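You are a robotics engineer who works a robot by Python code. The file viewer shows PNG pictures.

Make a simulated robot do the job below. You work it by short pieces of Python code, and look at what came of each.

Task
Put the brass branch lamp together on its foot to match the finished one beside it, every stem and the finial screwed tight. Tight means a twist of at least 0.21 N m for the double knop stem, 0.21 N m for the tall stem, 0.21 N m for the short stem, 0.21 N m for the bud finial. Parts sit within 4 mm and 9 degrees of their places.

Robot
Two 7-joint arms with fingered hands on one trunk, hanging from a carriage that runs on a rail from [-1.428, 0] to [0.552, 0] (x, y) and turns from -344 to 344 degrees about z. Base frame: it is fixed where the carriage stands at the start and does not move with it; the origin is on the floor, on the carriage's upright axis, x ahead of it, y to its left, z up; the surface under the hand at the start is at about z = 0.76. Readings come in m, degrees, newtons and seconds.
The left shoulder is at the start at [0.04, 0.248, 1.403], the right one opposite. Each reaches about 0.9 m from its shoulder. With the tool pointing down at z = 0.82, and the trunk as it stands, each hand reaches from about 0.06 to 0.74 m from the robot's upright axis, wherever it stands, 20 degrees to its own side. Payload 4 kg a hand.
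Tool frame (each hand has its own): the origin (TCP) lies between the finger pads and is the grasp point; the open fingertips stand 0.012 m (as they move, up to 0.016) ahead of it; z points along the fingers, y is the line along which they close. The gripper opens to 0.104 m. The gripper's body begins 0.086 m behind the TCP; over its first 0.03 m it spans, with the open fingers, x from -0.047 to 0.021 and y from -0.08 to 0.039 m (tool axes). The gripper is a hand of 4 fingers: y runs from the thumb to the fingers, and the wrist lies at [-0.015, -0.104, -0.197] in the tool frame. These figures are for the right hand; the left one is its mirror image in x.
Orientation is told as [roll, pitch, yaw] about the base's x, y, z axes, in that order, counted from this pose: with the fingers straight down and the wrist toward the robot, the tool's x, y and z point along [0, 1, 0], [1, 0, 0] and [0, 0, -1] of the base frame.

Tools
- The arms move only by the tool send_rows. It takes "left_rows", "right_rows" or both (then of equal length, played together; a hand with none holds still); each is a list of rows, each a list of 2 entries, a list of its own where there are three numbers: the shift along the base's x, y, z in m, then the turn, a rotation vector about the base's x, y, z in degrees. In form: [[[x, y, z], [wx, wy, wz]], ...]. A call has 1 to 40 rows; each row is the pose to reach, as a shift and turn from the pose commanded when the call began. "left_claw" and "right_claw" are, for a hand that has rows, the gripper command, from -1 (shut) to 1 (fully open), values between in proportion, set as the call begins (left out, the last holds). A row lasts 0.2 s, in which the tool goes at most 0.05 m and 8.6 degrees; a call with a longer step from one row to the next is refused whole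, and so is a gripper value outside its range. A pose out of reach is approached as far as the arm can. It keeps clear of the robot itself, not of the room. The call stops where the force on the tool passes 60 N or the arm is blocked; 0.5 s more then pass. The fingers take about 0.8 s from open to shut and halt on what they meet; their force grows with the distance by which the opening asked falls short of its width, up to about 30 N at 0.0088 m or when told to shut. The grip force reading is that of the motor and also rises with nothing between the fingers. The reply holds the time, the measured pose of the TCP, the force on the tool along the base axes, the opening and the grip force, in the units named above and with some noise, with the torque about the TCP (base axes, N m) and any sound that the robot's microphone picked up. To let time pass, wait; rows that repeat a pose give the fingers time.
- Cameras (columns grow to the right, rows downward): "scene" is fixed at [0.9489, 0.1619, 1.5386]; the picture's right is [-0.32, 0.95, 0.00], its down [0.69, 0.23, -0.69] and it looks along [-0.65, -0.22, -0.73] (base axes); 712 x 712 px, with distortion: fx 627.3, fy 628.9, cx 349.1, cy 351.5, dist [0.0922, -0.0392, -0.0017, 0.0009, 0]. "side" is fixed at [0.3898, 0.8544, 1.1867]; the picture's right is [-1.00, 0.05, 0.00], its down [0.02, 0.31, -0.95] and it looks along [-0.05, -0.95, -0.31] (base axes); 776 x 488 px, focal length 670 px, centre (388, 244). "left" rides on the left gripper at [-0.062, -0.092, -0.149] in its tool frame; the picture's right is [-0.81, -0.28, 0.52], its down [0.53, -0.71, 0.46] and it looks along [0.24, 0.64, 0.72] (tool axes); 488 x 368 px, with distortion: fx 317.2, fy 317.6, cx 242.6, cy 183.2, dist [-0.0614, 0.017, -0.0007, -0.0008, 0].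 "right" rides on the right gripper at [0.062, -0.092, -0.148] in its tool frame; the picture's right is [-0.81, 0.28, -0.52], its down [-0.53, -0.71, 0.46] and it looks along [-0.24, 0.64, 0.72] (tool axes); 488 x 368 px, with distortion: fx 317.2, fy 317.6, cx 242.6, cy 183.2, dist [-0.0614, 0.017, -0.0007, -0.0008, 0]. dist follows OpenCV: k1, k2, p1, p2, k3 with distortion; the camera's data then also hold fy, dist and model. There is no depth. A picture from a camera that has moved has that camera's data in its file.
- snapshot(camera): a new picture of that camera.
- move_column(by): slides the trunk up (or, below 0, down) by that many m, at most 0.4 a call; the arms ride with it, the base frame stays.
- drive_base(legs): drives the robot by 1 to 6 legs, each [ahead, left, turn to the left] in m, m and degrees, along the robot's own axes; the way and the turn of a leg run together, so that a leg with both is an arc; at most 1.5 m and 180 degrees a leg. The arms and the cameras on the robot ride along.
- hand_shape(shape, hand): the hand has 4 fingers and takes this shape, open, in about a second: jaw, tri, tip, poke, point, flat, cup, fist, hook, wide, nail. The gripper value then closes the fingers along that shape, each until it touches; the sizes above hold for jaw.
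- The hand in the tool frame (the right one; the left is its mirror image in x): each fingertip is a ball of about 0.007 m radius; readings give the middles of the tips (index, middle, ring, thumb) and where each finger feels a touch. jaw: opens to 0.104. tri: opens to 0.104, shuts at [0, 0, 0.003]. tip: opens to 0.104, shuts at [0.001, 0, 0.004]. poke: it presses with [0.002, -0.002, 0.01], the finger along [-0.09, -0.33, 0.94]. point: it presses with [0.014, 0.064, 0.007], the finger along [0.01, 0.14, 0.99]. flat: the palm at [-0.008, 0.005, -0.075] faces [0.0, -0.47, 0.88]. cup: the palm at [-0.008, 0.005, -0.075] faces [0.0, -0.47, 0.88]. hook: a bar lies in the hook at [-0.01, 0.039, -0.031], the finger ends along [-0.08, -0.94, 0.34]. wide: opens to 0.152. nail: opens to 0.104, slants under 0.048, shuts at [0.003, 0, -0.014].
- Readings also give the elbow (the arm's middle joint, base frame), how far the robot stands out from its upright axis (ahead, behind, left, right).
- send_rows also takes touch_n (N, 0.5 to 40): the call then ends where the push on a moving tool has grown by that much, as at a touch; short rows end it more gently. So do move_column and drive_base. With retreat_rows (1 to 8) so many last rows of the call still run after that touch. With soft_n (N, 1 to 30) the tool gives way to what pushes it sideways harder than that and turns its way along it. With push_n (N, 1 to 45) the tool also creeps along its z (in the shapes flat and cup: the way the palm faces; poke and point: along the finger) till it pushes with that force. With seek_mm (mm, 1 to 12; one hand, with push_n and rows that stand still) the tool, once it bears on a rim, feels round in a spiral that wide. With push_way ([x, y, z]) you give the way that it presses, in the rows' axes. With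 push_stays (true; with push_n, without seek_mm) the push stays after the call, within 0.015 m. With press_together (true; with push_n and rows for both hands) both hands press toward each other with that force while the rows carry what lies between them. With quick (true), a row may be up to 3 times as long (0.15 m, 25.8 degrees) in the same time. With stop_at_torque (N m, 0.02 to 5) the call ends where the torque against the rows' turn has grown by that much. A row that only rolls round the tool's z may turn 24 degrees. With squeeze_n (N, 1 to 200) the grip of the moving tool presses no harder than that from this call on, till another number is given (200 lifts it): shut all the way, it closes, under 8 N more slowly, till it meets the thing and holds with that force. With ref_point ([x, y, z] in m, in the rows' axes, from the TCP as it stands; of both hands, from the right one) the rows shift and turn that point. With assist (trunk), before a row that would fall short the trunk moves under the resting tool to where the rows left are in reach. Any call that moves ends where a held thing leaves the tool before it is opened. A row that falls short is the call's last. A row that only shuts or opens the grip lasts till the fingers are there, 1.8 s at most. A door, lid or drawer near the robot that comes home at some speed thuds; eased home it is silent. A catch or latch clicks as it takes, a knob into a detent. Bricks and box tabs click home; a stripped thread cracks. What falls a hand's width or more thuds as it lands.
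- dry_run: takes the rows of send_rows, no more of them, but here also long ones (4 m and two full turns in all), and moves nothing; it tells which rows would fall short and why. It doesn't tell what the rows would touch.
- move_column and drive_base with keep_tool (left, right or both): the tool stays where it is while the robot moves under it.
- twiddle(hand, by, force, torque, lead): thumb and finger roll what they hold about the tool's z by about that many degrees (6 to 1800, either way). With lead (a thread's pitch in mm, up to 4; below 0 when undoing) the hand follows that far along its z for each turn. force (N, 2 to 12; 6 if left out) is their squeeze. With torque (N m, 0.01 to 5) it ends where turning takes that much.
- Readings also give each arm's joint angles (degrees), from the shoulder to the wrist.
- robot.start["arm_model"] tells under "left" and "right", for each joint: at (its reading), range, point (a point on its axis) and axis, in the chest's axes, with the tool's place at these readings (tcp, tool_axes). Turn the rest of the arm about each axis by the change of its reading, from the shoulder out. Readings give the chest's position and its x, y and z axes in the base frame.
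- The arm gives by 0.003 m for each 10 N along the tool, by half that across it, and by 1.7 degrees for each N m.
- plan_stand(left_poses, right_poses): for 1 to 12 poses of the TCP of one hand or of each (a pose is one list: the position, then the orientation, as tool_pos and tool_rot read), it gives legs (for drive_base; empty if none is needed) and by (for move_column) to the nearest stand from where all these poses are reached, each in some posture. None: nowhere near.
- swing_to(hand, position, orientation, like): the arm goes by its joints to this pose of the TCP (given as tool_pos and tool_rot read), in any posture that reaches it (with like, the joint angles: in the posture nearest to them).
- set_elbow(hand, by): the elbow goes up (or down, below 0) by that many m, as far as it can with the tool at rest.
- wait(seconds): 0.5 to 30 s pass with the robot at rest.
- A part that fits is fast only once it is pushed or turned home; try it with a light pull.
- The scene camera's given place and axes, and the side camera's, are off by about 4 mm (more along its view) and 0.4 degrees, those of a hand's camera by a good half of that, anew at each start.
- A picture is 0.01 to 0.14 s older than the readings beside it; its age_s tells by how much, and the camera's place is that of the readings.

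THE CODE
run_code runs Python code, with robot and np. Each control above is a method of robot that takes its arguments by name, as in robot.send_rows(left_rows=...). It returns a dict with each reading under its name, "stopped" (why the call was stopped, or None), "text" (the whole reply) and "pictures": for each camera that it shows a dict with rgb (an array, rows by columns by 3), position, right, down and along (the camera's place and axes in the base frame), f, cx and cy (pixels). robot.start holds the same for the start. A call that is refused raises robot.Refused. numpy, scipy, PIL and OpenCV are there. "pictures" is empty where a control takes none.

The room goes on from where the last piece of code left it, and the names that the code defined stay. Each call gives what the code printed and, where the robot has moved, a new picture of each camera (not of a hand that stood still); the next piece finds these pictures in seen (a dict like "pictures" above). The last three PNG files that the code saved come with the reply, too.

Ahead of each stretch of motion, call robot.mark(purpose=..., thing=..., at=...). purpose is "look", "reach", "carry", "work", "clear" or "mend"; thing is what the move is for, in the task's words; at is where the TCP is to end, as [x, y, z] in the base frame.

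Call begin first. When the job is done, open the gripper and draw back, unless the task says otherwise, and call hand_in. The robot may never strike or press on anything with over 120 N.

Request:
begin()

```text
The code runs in /workdir/runs/start0.
clock: 0.0
left_tool_pos: [0.5807, 0.3027, 0.9955]
left_tool_rot: [0.0, 0.0, 0.0]
left_force: [-0.1, 0.7, 0.2]
left_torque: [0.01, -0.01, -0.03]
left_width: 0.1037
left_finger_force: 0.2
left_shape: jaw
left_fingertips: [[-0.0063, 0.0579, 0.0027], [0.0108, 0.0594, 0.004], [0.0279, 0.06, 0.0001], [0.0003, -0.059, 0.0025]]
left_joint angles: [13.3, 26.5, -11.1, 98.4, 20.2, -69.7, 14.6]
left_elbow: [0.136, 0.3889, 1.126]
right_tool_pos: [0.4327, -0.1588, 1.0369]
right_tool_rot: [0.0, 0.0, 0.0]
right_force: [-0.9, -0.7, -0.3]
right_torque: [0.01, -0.03, 0.0]
right_width: 0.1035
right_finger_force: 0.0
right_shape: jaw
right_fingertips: [[0.0056, 0.0583, 0.0039], [-0.0113, 0.0594, 0.0042], [-0.0277, 0.0592, -0.0003], [-0.0003, -0.0586, 0.0022]]
right_joint angles: [-6.8, 8.5, -17.2, 130.1, -5.9, -85.9, 18.6]
right_elbow: [0.0316, -0.2883, 1.0803]
trunk travel left (down, up): [-0.525, 0.238]
robot x, y, heading: [-0.0013, -0.0005, 0.1]
stands out: [0.656, 0.094, 0.461, 0.35]
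chest position: [0.0006, -0.0009, 1.4025]
chest axes: [[1.0, 0.0, 0.0], [0.0, 1.0, 0.0], [0.0, 0.0, 1.0]]
at 0 s; pictures: scene, right, left, side
```

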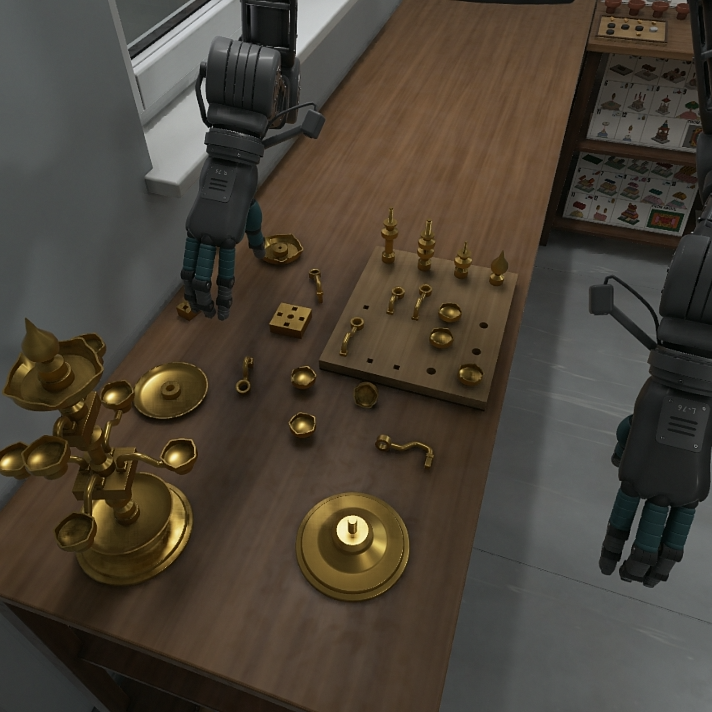

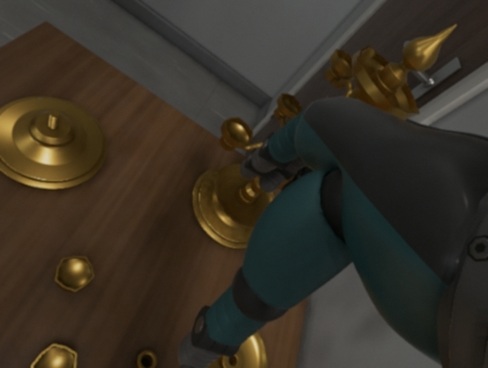

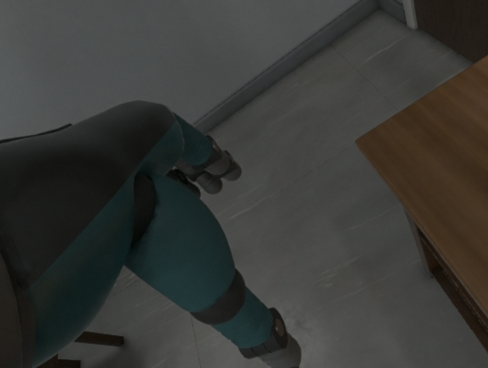

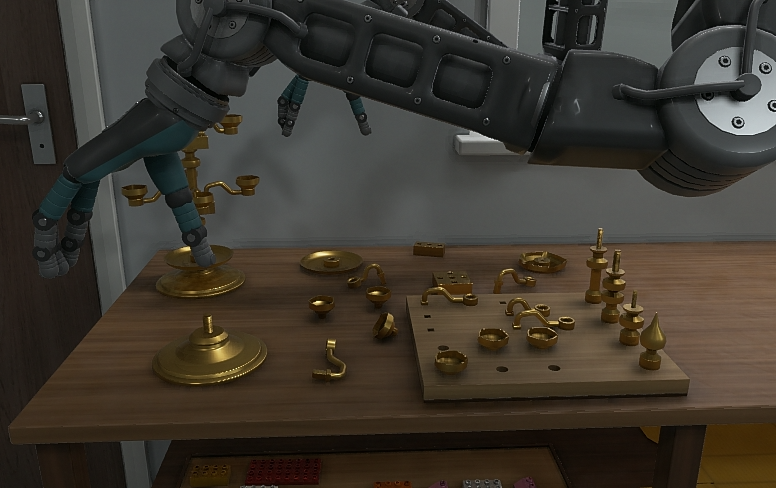

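```python
import numpy as np, cv2, os
from PIL import Image
print(robot.start.keys())
P=robot.start['pictures']
for k,v in P.items():
    print(k,{a:(b if a!='rgb' else b.shape) for a,b in v.items()})
print(robot.start['arm_model'])
def crop(pic,box,s,name,gain=1.0):
    im=pic['rgb'] if isinstance(pic,dict) else pic
    x0,y0,x1,y1=box
    c=im[y0:y1,x0:x1].astype(np.float32)
    if gain!=1.0:
        c=255*np.clip(c/255,0,1)**(1/gain)
    c=cv2.resize(c,None,fx=s,fy=s,interpolation=cv2.INTER_CUBIC)
    Image.fromarray(np.clip(c,0,255).astype(np.uint8)).save(name)
crop(P['scene'],(0,300,240,600),4,'a.png',1.4)
crop(P['scene'],(160,190,530,480),3.5,'b.png',1.4)
crop(P['side'],(280,210,700,410),3.5,'c.png',1.4)
print(os.getcwd())
```

```text
dict_keys(['stopped', 'text', 'clock', 'left_tool_pos', 'left_tool_rot', 'left_force', 'left_torque', 'left_width', 'left_finger_force', 'left_shape', 'left_fingertips', 'left_joint angles', 'left_elbow', 'right_tool_pos', 'right_tool_rot', 'right_force', 'right_torque', 'right_width', 'right_finger_force', 'right_shape', 'right_fingertips', 'right_joint angles', 'right_elbow', 'trunk travel left (down, up)', 'robot x, y, heading', 'stands out', 'chest position', 'chest axes', 'pictures', 'arm_model'])
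scene {'position': array([0.9489, 0.1619, 1.5386]), 'right': array([-0.3173,  0.9483,  0.    ]), 'down': array([ 0.6897,  0.2308, -0.6863]), 'along': array([-0.6508, -0.2178, -0.7273]), 'f': 627.3, 'cx': 349.1, 'cy': 351.5, 'fy': 628.9, 'dist': array([ 0.0922, -0.0392, -0.0017,  0.0009,  0.    ]), 'model': 'radial', 'age_s': 0.089, 'rgb': (712, 712, 3)}
right {'position': array([ 0.3394, -0.0958,  1.1831]), 'right': array([ 0.2744, -0.8106,  0.5173]), 'down': array([-0.7127, -0.5326, -0.4565]), 'along': array([ 0.6455, -0.2434, -0.724 ]), 'f': 317.2, 'cx': 242.6, 'cy': 183.2, 'fy': 317.6, 'dist': array([-0.0614,  0.017 , -0.0007, -0.0008,  0.    ]), 'model': 'radial', 'age_s': 0.103, 'rgb': (368, 488, 3)}
left {'position': array([0.4875, 0.2406, 1.1456]), 'right': array([-0.2745, -0.8107, -0.5172]), 'down': array([-0.7133,  0.5323, -0.4558]), 'along': array([ 0.6448,  0.2438, -0.7244]), 'f': 317.2, 'cx': 242.6, 'cy': 183.2, 'fy': 317.6, 'dist': array([-0.0614,  0.017 , -0.0007, -0.0008,  0.    ]), 'model': 'radial', 'age_s': 0.094, 'rgb': (368, 488, 3)}
side {'position': array([0.3898, 0.8544, 1.1867]), 'right': array([-0.9988,  0.0497,  0.    ]), 'down': array([ 0.0155,  0.311 , -0.9503]), 'along': array([-0.0473, -0.9491, -0.3114]), 'f': 670.4, 'cx': 388.0, 'cy': 244.0, 'age_s': 0.099, 'rgb': (488, 776, 3)}
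{'left': {'at': [13.34, 26.54, -11.14, 98.43, 20.22, -69.66, 14.61], 'range': [[-66.0, 170.0], [-23.0, 147.0], [-147.0, 147.0], [2.0, 144.0], [-164.0, 164.0], [-115.0, 115.0], [-172.0, 172.0]], 'point': [[0.04, 0.1765, 0.0], [0.04, 0.2483, 0.0], [0.0601, 0.2918, -0.0847], [0.137, 0.388, -0.278], [0.2527, 0.3742, -0.2737], [0.4759, 0.3176, -0.2095], [0.509, 0.3176, -0.2535]], 'axis': [[0.0, -1.0, 0.0], [0.973, 0.0, 0.2308], [-0.2065, -0.4469, 0.8704], [-0.0868, -0.8777, -0.4712], [-0.9338, 0.2365, -0.2684], [-0.2014, -0.9677, -0.1518], [-0.6018, 0.0, 0.7987]], 'slides': [False, False, False, False, False, False, False], 'tcp': [0.5803, 0.3026, -0.4068], 'tool_axes': [[-0.0001, 1.0, -0.0001], [1.0, 0.0001, 0.0], [0.0, -0.0001, -1.0]]}, 'right': {'at': [-6.81, 8.46, -17.16, 130.07, -5.91, -85.94, 18.6], 'range': [[-66.0, 170.0], [-23.0, 147.0], [-147.0, 147.0], [2.0, 144.0], [-164.0, 164.0], [-115.0, 115.0], [-172.0, 172.0]], 'point': [[0.04, -0.1765, 0.0], [0.04, -0.2483, 0.0], [0.0286, -0.2626, -0.0956], [0.0309, -0.2871, -0.3235], [0.1366, -0.249, -0.292], [0.3272, -0.1729, -0.1696], [0.3604, -0.1729, -0.2135]], 'axis': [[0.0, -1.0, 0.0], [-0.9929, 0.0, 0.1187], [-0.1174, -0.1472, -0.9821], [0.3096, -0.9451, 0.1046], [0.7976, 0.3181, 0.5124], [0.2547, -0.9478, 0.1919], [0.6019, 0.0001, -0.7986]], 'slides': [False, False, False, False, False, False, False], 'tcp': [0.4317, -0.1579, -0.3668], 'tool_axes': [[0.0, 1.0, 0.0001], [1.0, 0.0, 0.0001], [0.0001, 0.0001, -1.0]]}}
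/workdir/runs/start0
at 0 s; pictures: a.png, b.png, c.png
```

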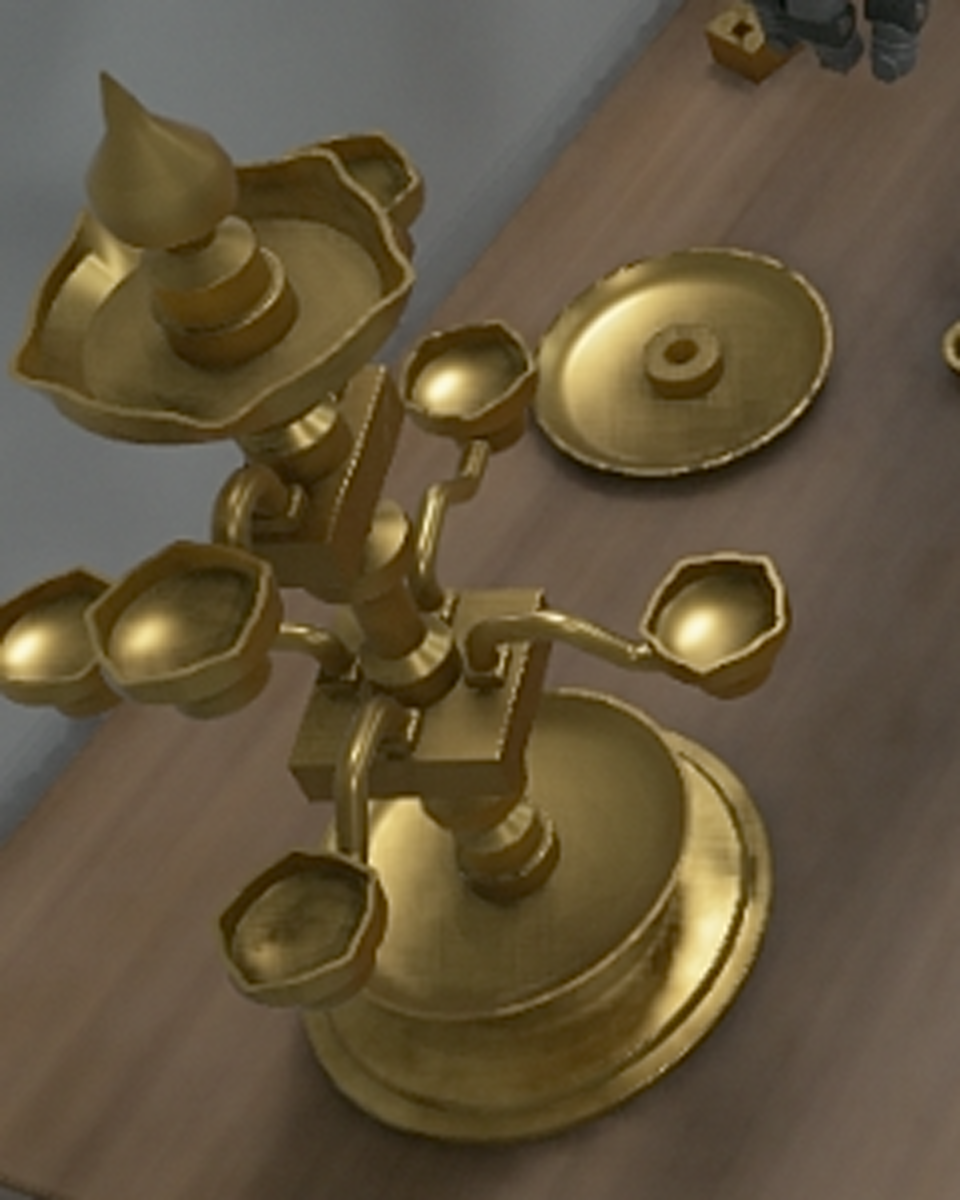

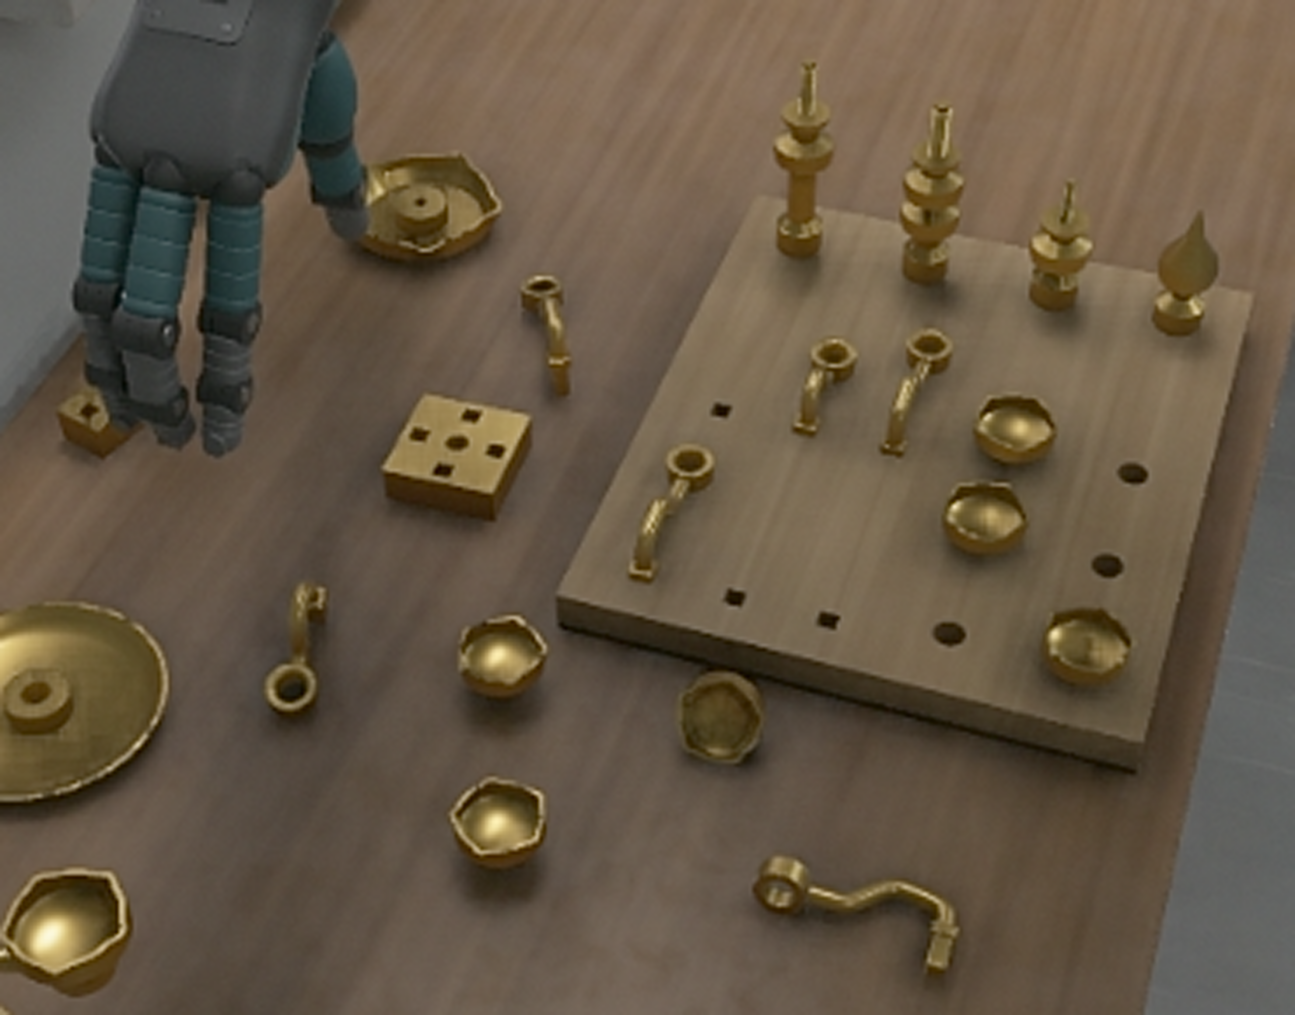

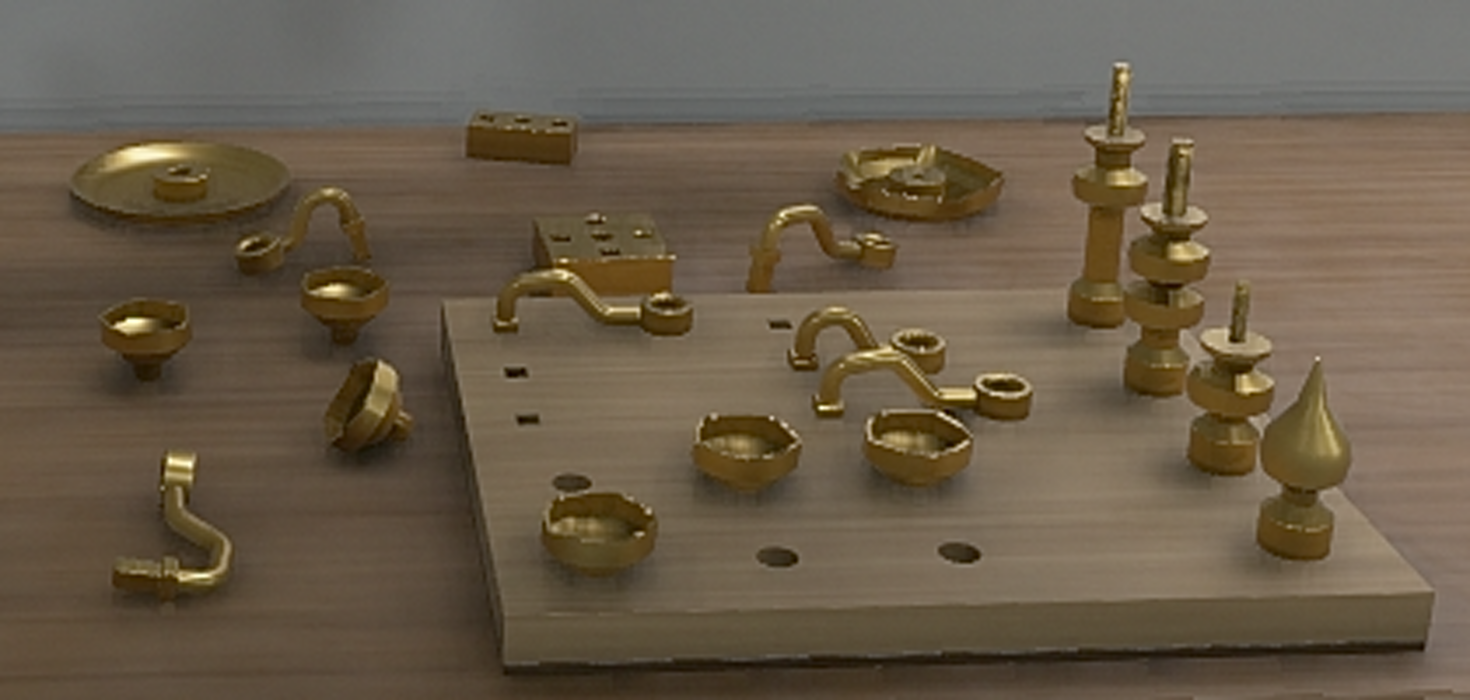

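```python
import time
from scipy.spatial.transform import Rotation as Rot
from scipy.optimize import least_squares
np.set_printoptions(precision=4,suppress=True,linewidth=160)
def camR(c):
    R=np.array([c['right'],c['down'],c['along']],float)
    u,s,vt=np.linalg.svd(R); return u@vt
def camK(c):
    return np.array([[c['f'],0,c['cx']],[0,c.get('fy',c['f']),c['cy']],[0,0,1.]]), np.array(c.get('dist',np.zeros(5)),float)
def proj(c,X):
    X=np.atleast_2d(np.array(X,float))
    Y=(X-c['position'])@camR(c).T
    K,d=camK(c)
    x=Y[:,0]/Y[:,2]; y=Y[:,1]/Y[:,2]; r2=x*x+y*y
    k=1+d[0]*r2+d[1]*r2*r2+d[4]*r2**3
    xd=x*k+2*d[2]*x*y+d[3]*(r2+2*x*x); yd=y*k+d[2]*(r2+2*y*y)+2*d[3]*x*y
    return np.stack([K[0,0]*xd+K[0,2],K[1,1]*yd+K[1,2]],1)
def ray(c,uv):
    K,d=camK(c)
    p=cv2.undistortPointsIter(np.array(uv,float).reshape(-1,1,2),K,d,None,None,(3,50,1e-9)).reshape(-1,2)
    v=np.c_[p,np.ones(len(p))]@camR(c)
    v/=np.linalg.norm(v,axis=1)[:,None]
    return v[0] if np.ndim(uv)==1 else v
def onz(c,uv,z):
    v=ray(c,uv); t=(z-c['position'][2])/v[...,2]
    return c['position']+v*np.array(t)[...,None]
def tri(*obs):
    A=np.zeros((3,3));b=np.zeros(3)
    for c,uv in obs:
        v=ray(c,uv);M=np.eye(3)-np.outer(v,v);A+=M;b+=M@c['position']
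    X=np.linalg.solve(A,b)
    return X,[np.round(proj(c,X)[0]-np.array(uv),1) for c,uv in obs]
def snap(cam,n=1):
    ps=[robot.snapshot(camera=cam)['pictures'][cam] for i in range(n)]
    p=dict(ps[0]); p['rgb']=np.mean([q['rgb'].astype(np.float32) for q in ps],0)
    p['position']=np.mean([q['position'] for q in ps],0)
    for k in('right','down','along'): p[k]=np.mean([q[k] for q in ps],0)
    return p
def view(pic,box,s,name,gain=1.3,pts=None,lines=None,grid=10):
    im=pic['rgb']; x0,y0,x1,y1=[int(v) for v in box]
    x0=max(x0,0);y0=max(y0,0);x1=min(x1,im.shape[1]);y1=min(y1,im.shape[0])
    c=255*np.clip(im[y0:y1,x0:x1].astype(np.float32)/255,0,1)**(1/gain)
    c=np.clip(cv2.resize(c,None,fx=s,fy=s,interpolation=cv2.INTER_CUBIC),0,255).astype(np.uint8).copy()
    T=lambda p:((p[0]-x0+.5)*s-.5,(p[1]-y0+.5)*s-.5)
    if grid:
        for u in range((x0//grid+1)*grid,x1,grid):
            X=int(round(T((u,0))[0])); cv2.line(c,(X,0),(X,8),(255,255,255),1); cv2.putText(c,str(u),(X-12,20),0,0.38,(255,255,255),1,cv2.LINE_AA)
        for v in range((y0//grid+1)*grid,y1,grid):
            Y=int(round(T((0,v))[1])); cv2.line(c,(0,Y),(8,Y),(255,255,255),1); cv2.putText(c,str(v),(10,Y+4),0,0.38,(255,255,255),1,cv2.LINE_AA)
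        for u in range((x0//grid+1)*grid,x1,grid):
            for v in range((y0//grid+1)*grid,y1,grid):
                X,Y=T((u,v)); c[int(round(Y))-1:int(round(Y))+1,int(round(X))-1:int(round(X))+1]=(0,255,255)
    if lines is not None:
        for L in lines:
            q=np.array([T(p) for p in L]); cv2.polylines(c,[np.round(q*16).astype(np.int32)],False,(255,0,255),1,cv2.LINE_AA,4)
    if pts is not None:
        for p in pts:
            X,Y=T(p); cv2.drawMarker(c,(int(round(X)),int(round(Y))),(255,0,0),cv2.MARKER_CROSS,9,1)
    if name: Image.fromarray(c).save(name)
    return c
t=time.time()
S0=snap('scene',8); D0=snap('side',8); R0=snap('right',6); L0=snap('left',2)
print(time.time()-t)
r=robot.snapshot(camera='scene'); print(r['text'])
view(S0,(280,470,420,610),8,'a.png')
view(D0,(110,100,290,400),4,'b.png',grid=20)
view(R0,(0,0,488,368),3,'c.png',grid=20)
```

```text
17.576537370681763
taken
at 0 s; pictures: a.png, b.png, c.png
```

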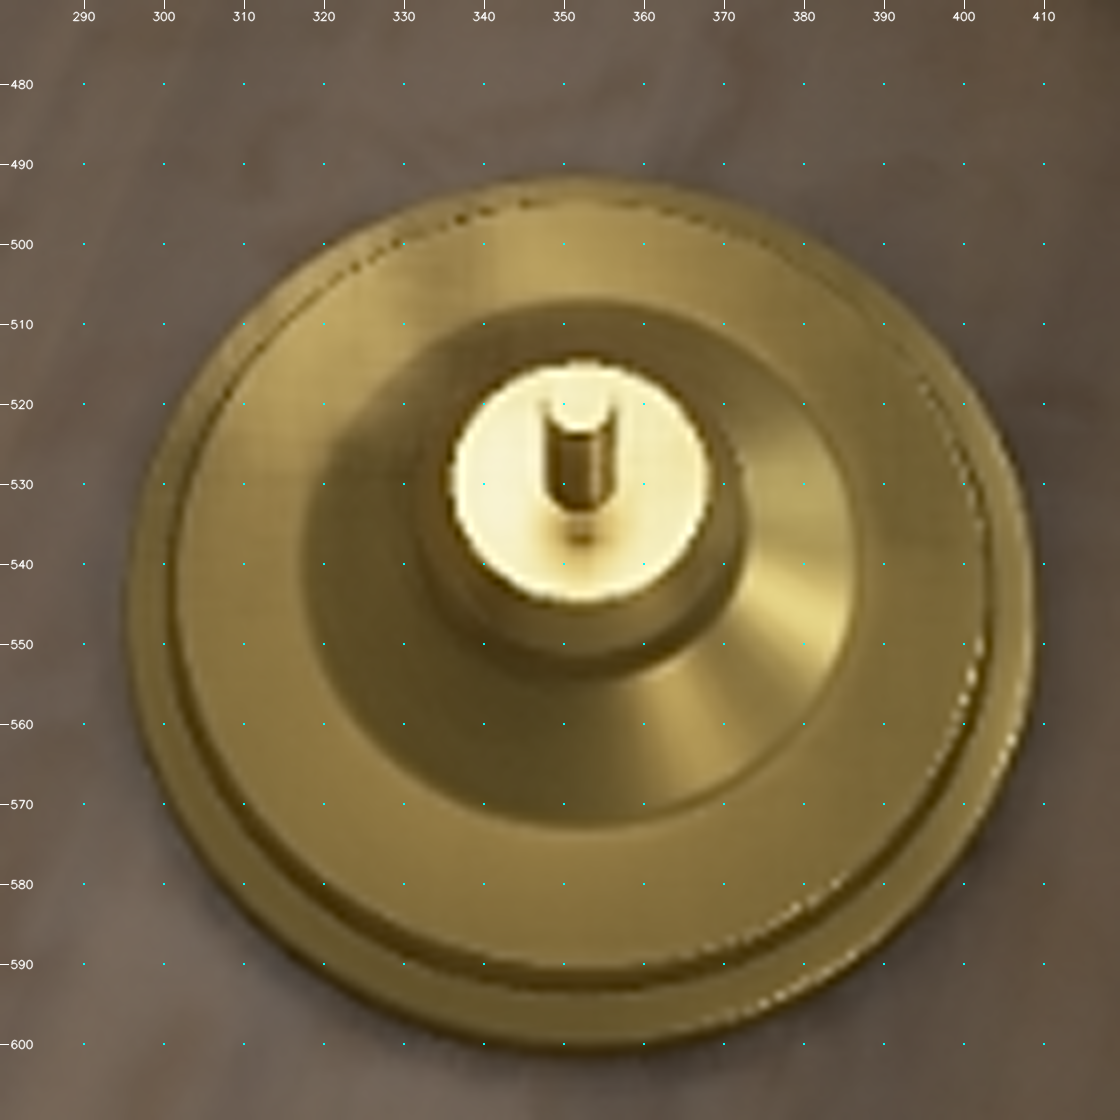

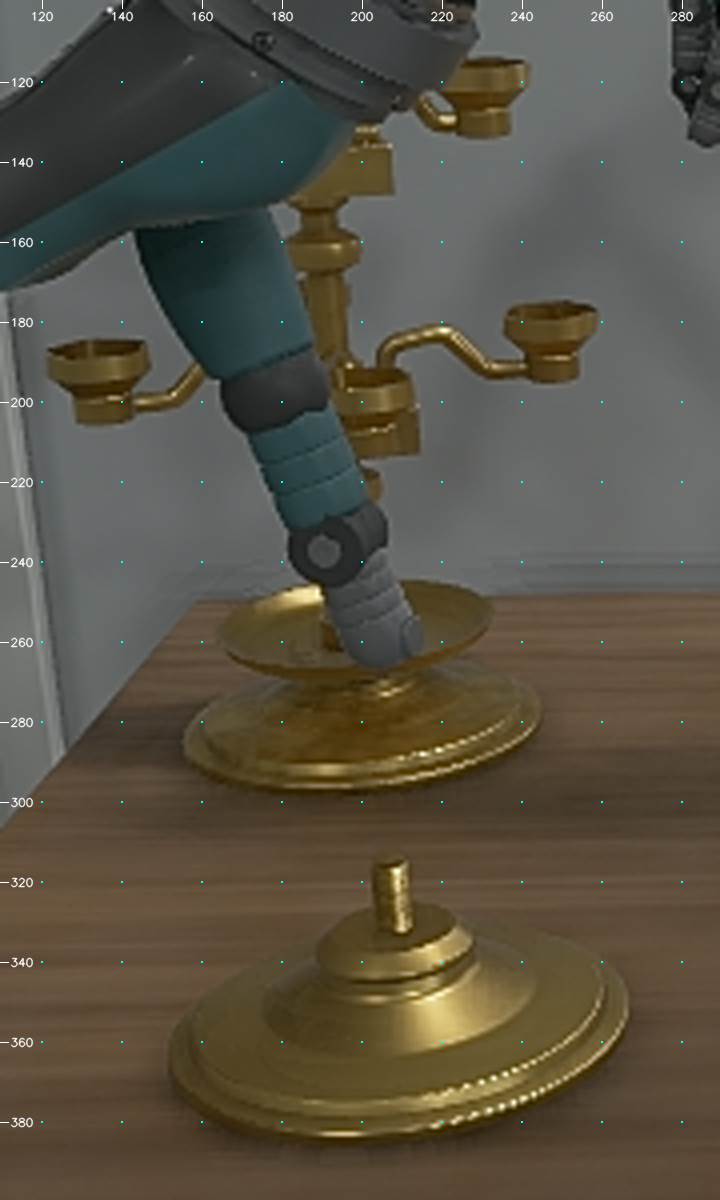

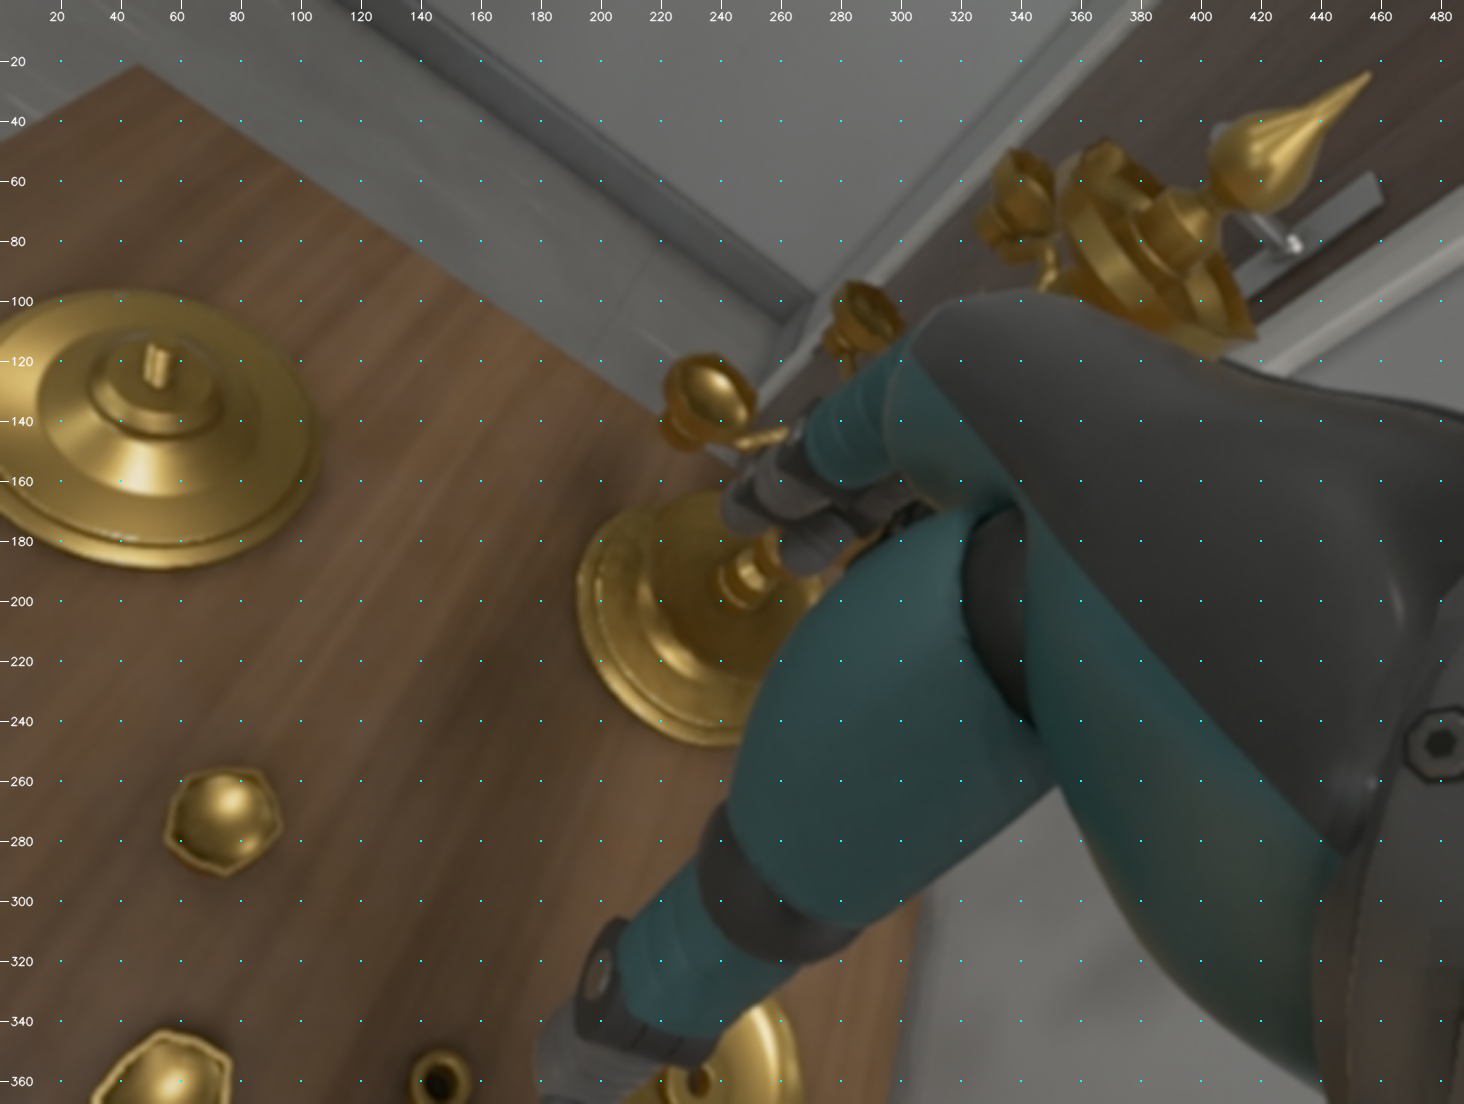

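```python
view(D0,(570,220,690,380),9,'a.png')
view(S0,(370,200,520,300),9,'b.png')
view(D0,(410,255,590,345),8,'c.png')
```

```text
at 0 s; pictures: a.png, b.png, c.png
```

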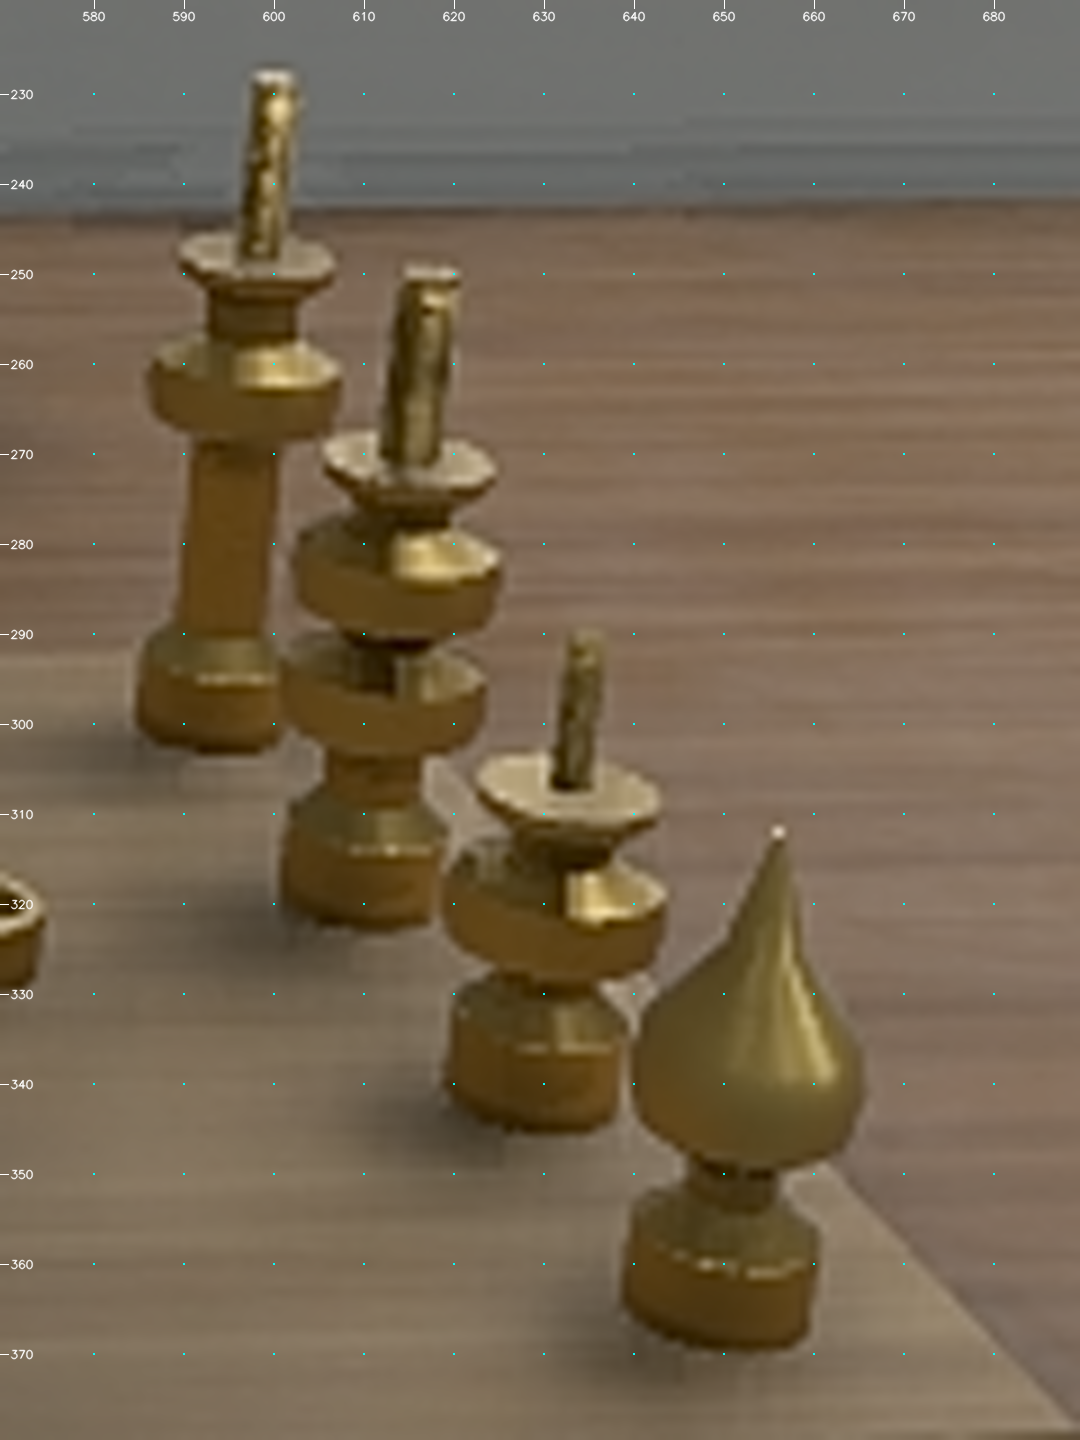

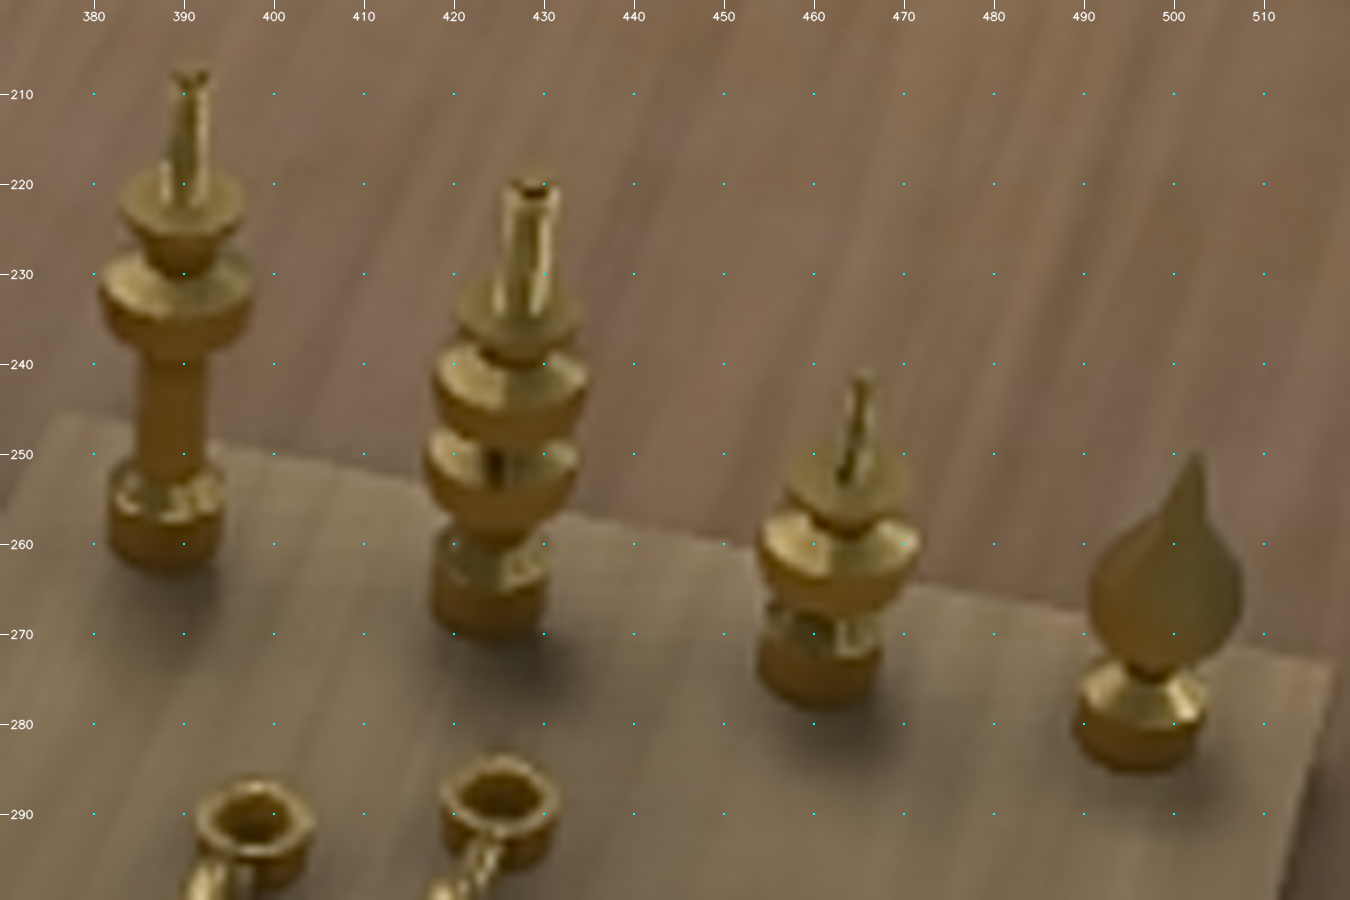

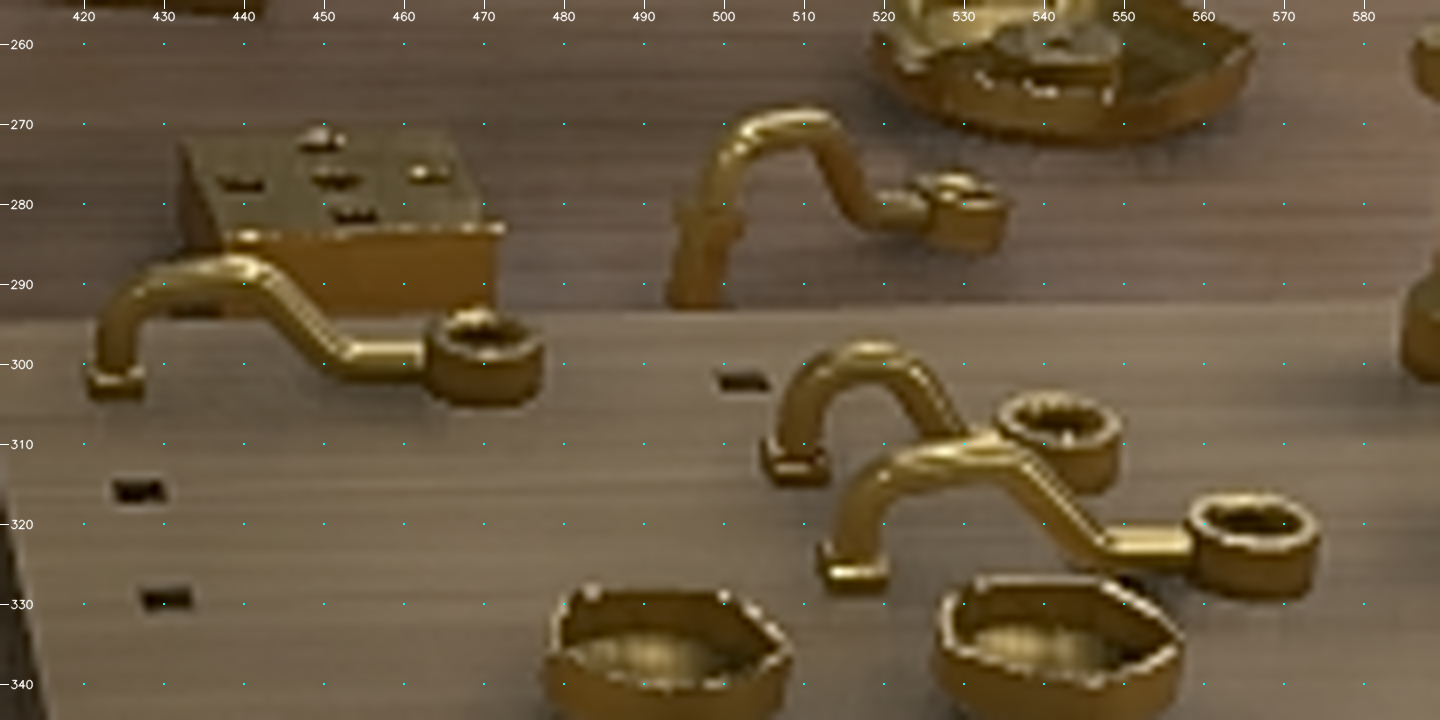

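```python
view(D0,(290,235,460,390),8,'a.png')
view(S0,(225,345,445,475),7,'b.png')
view(S0,(250,225,400,365),9,'c.png')
```

```text
at 0 s; pictures: a.png, b.png, c.png
```

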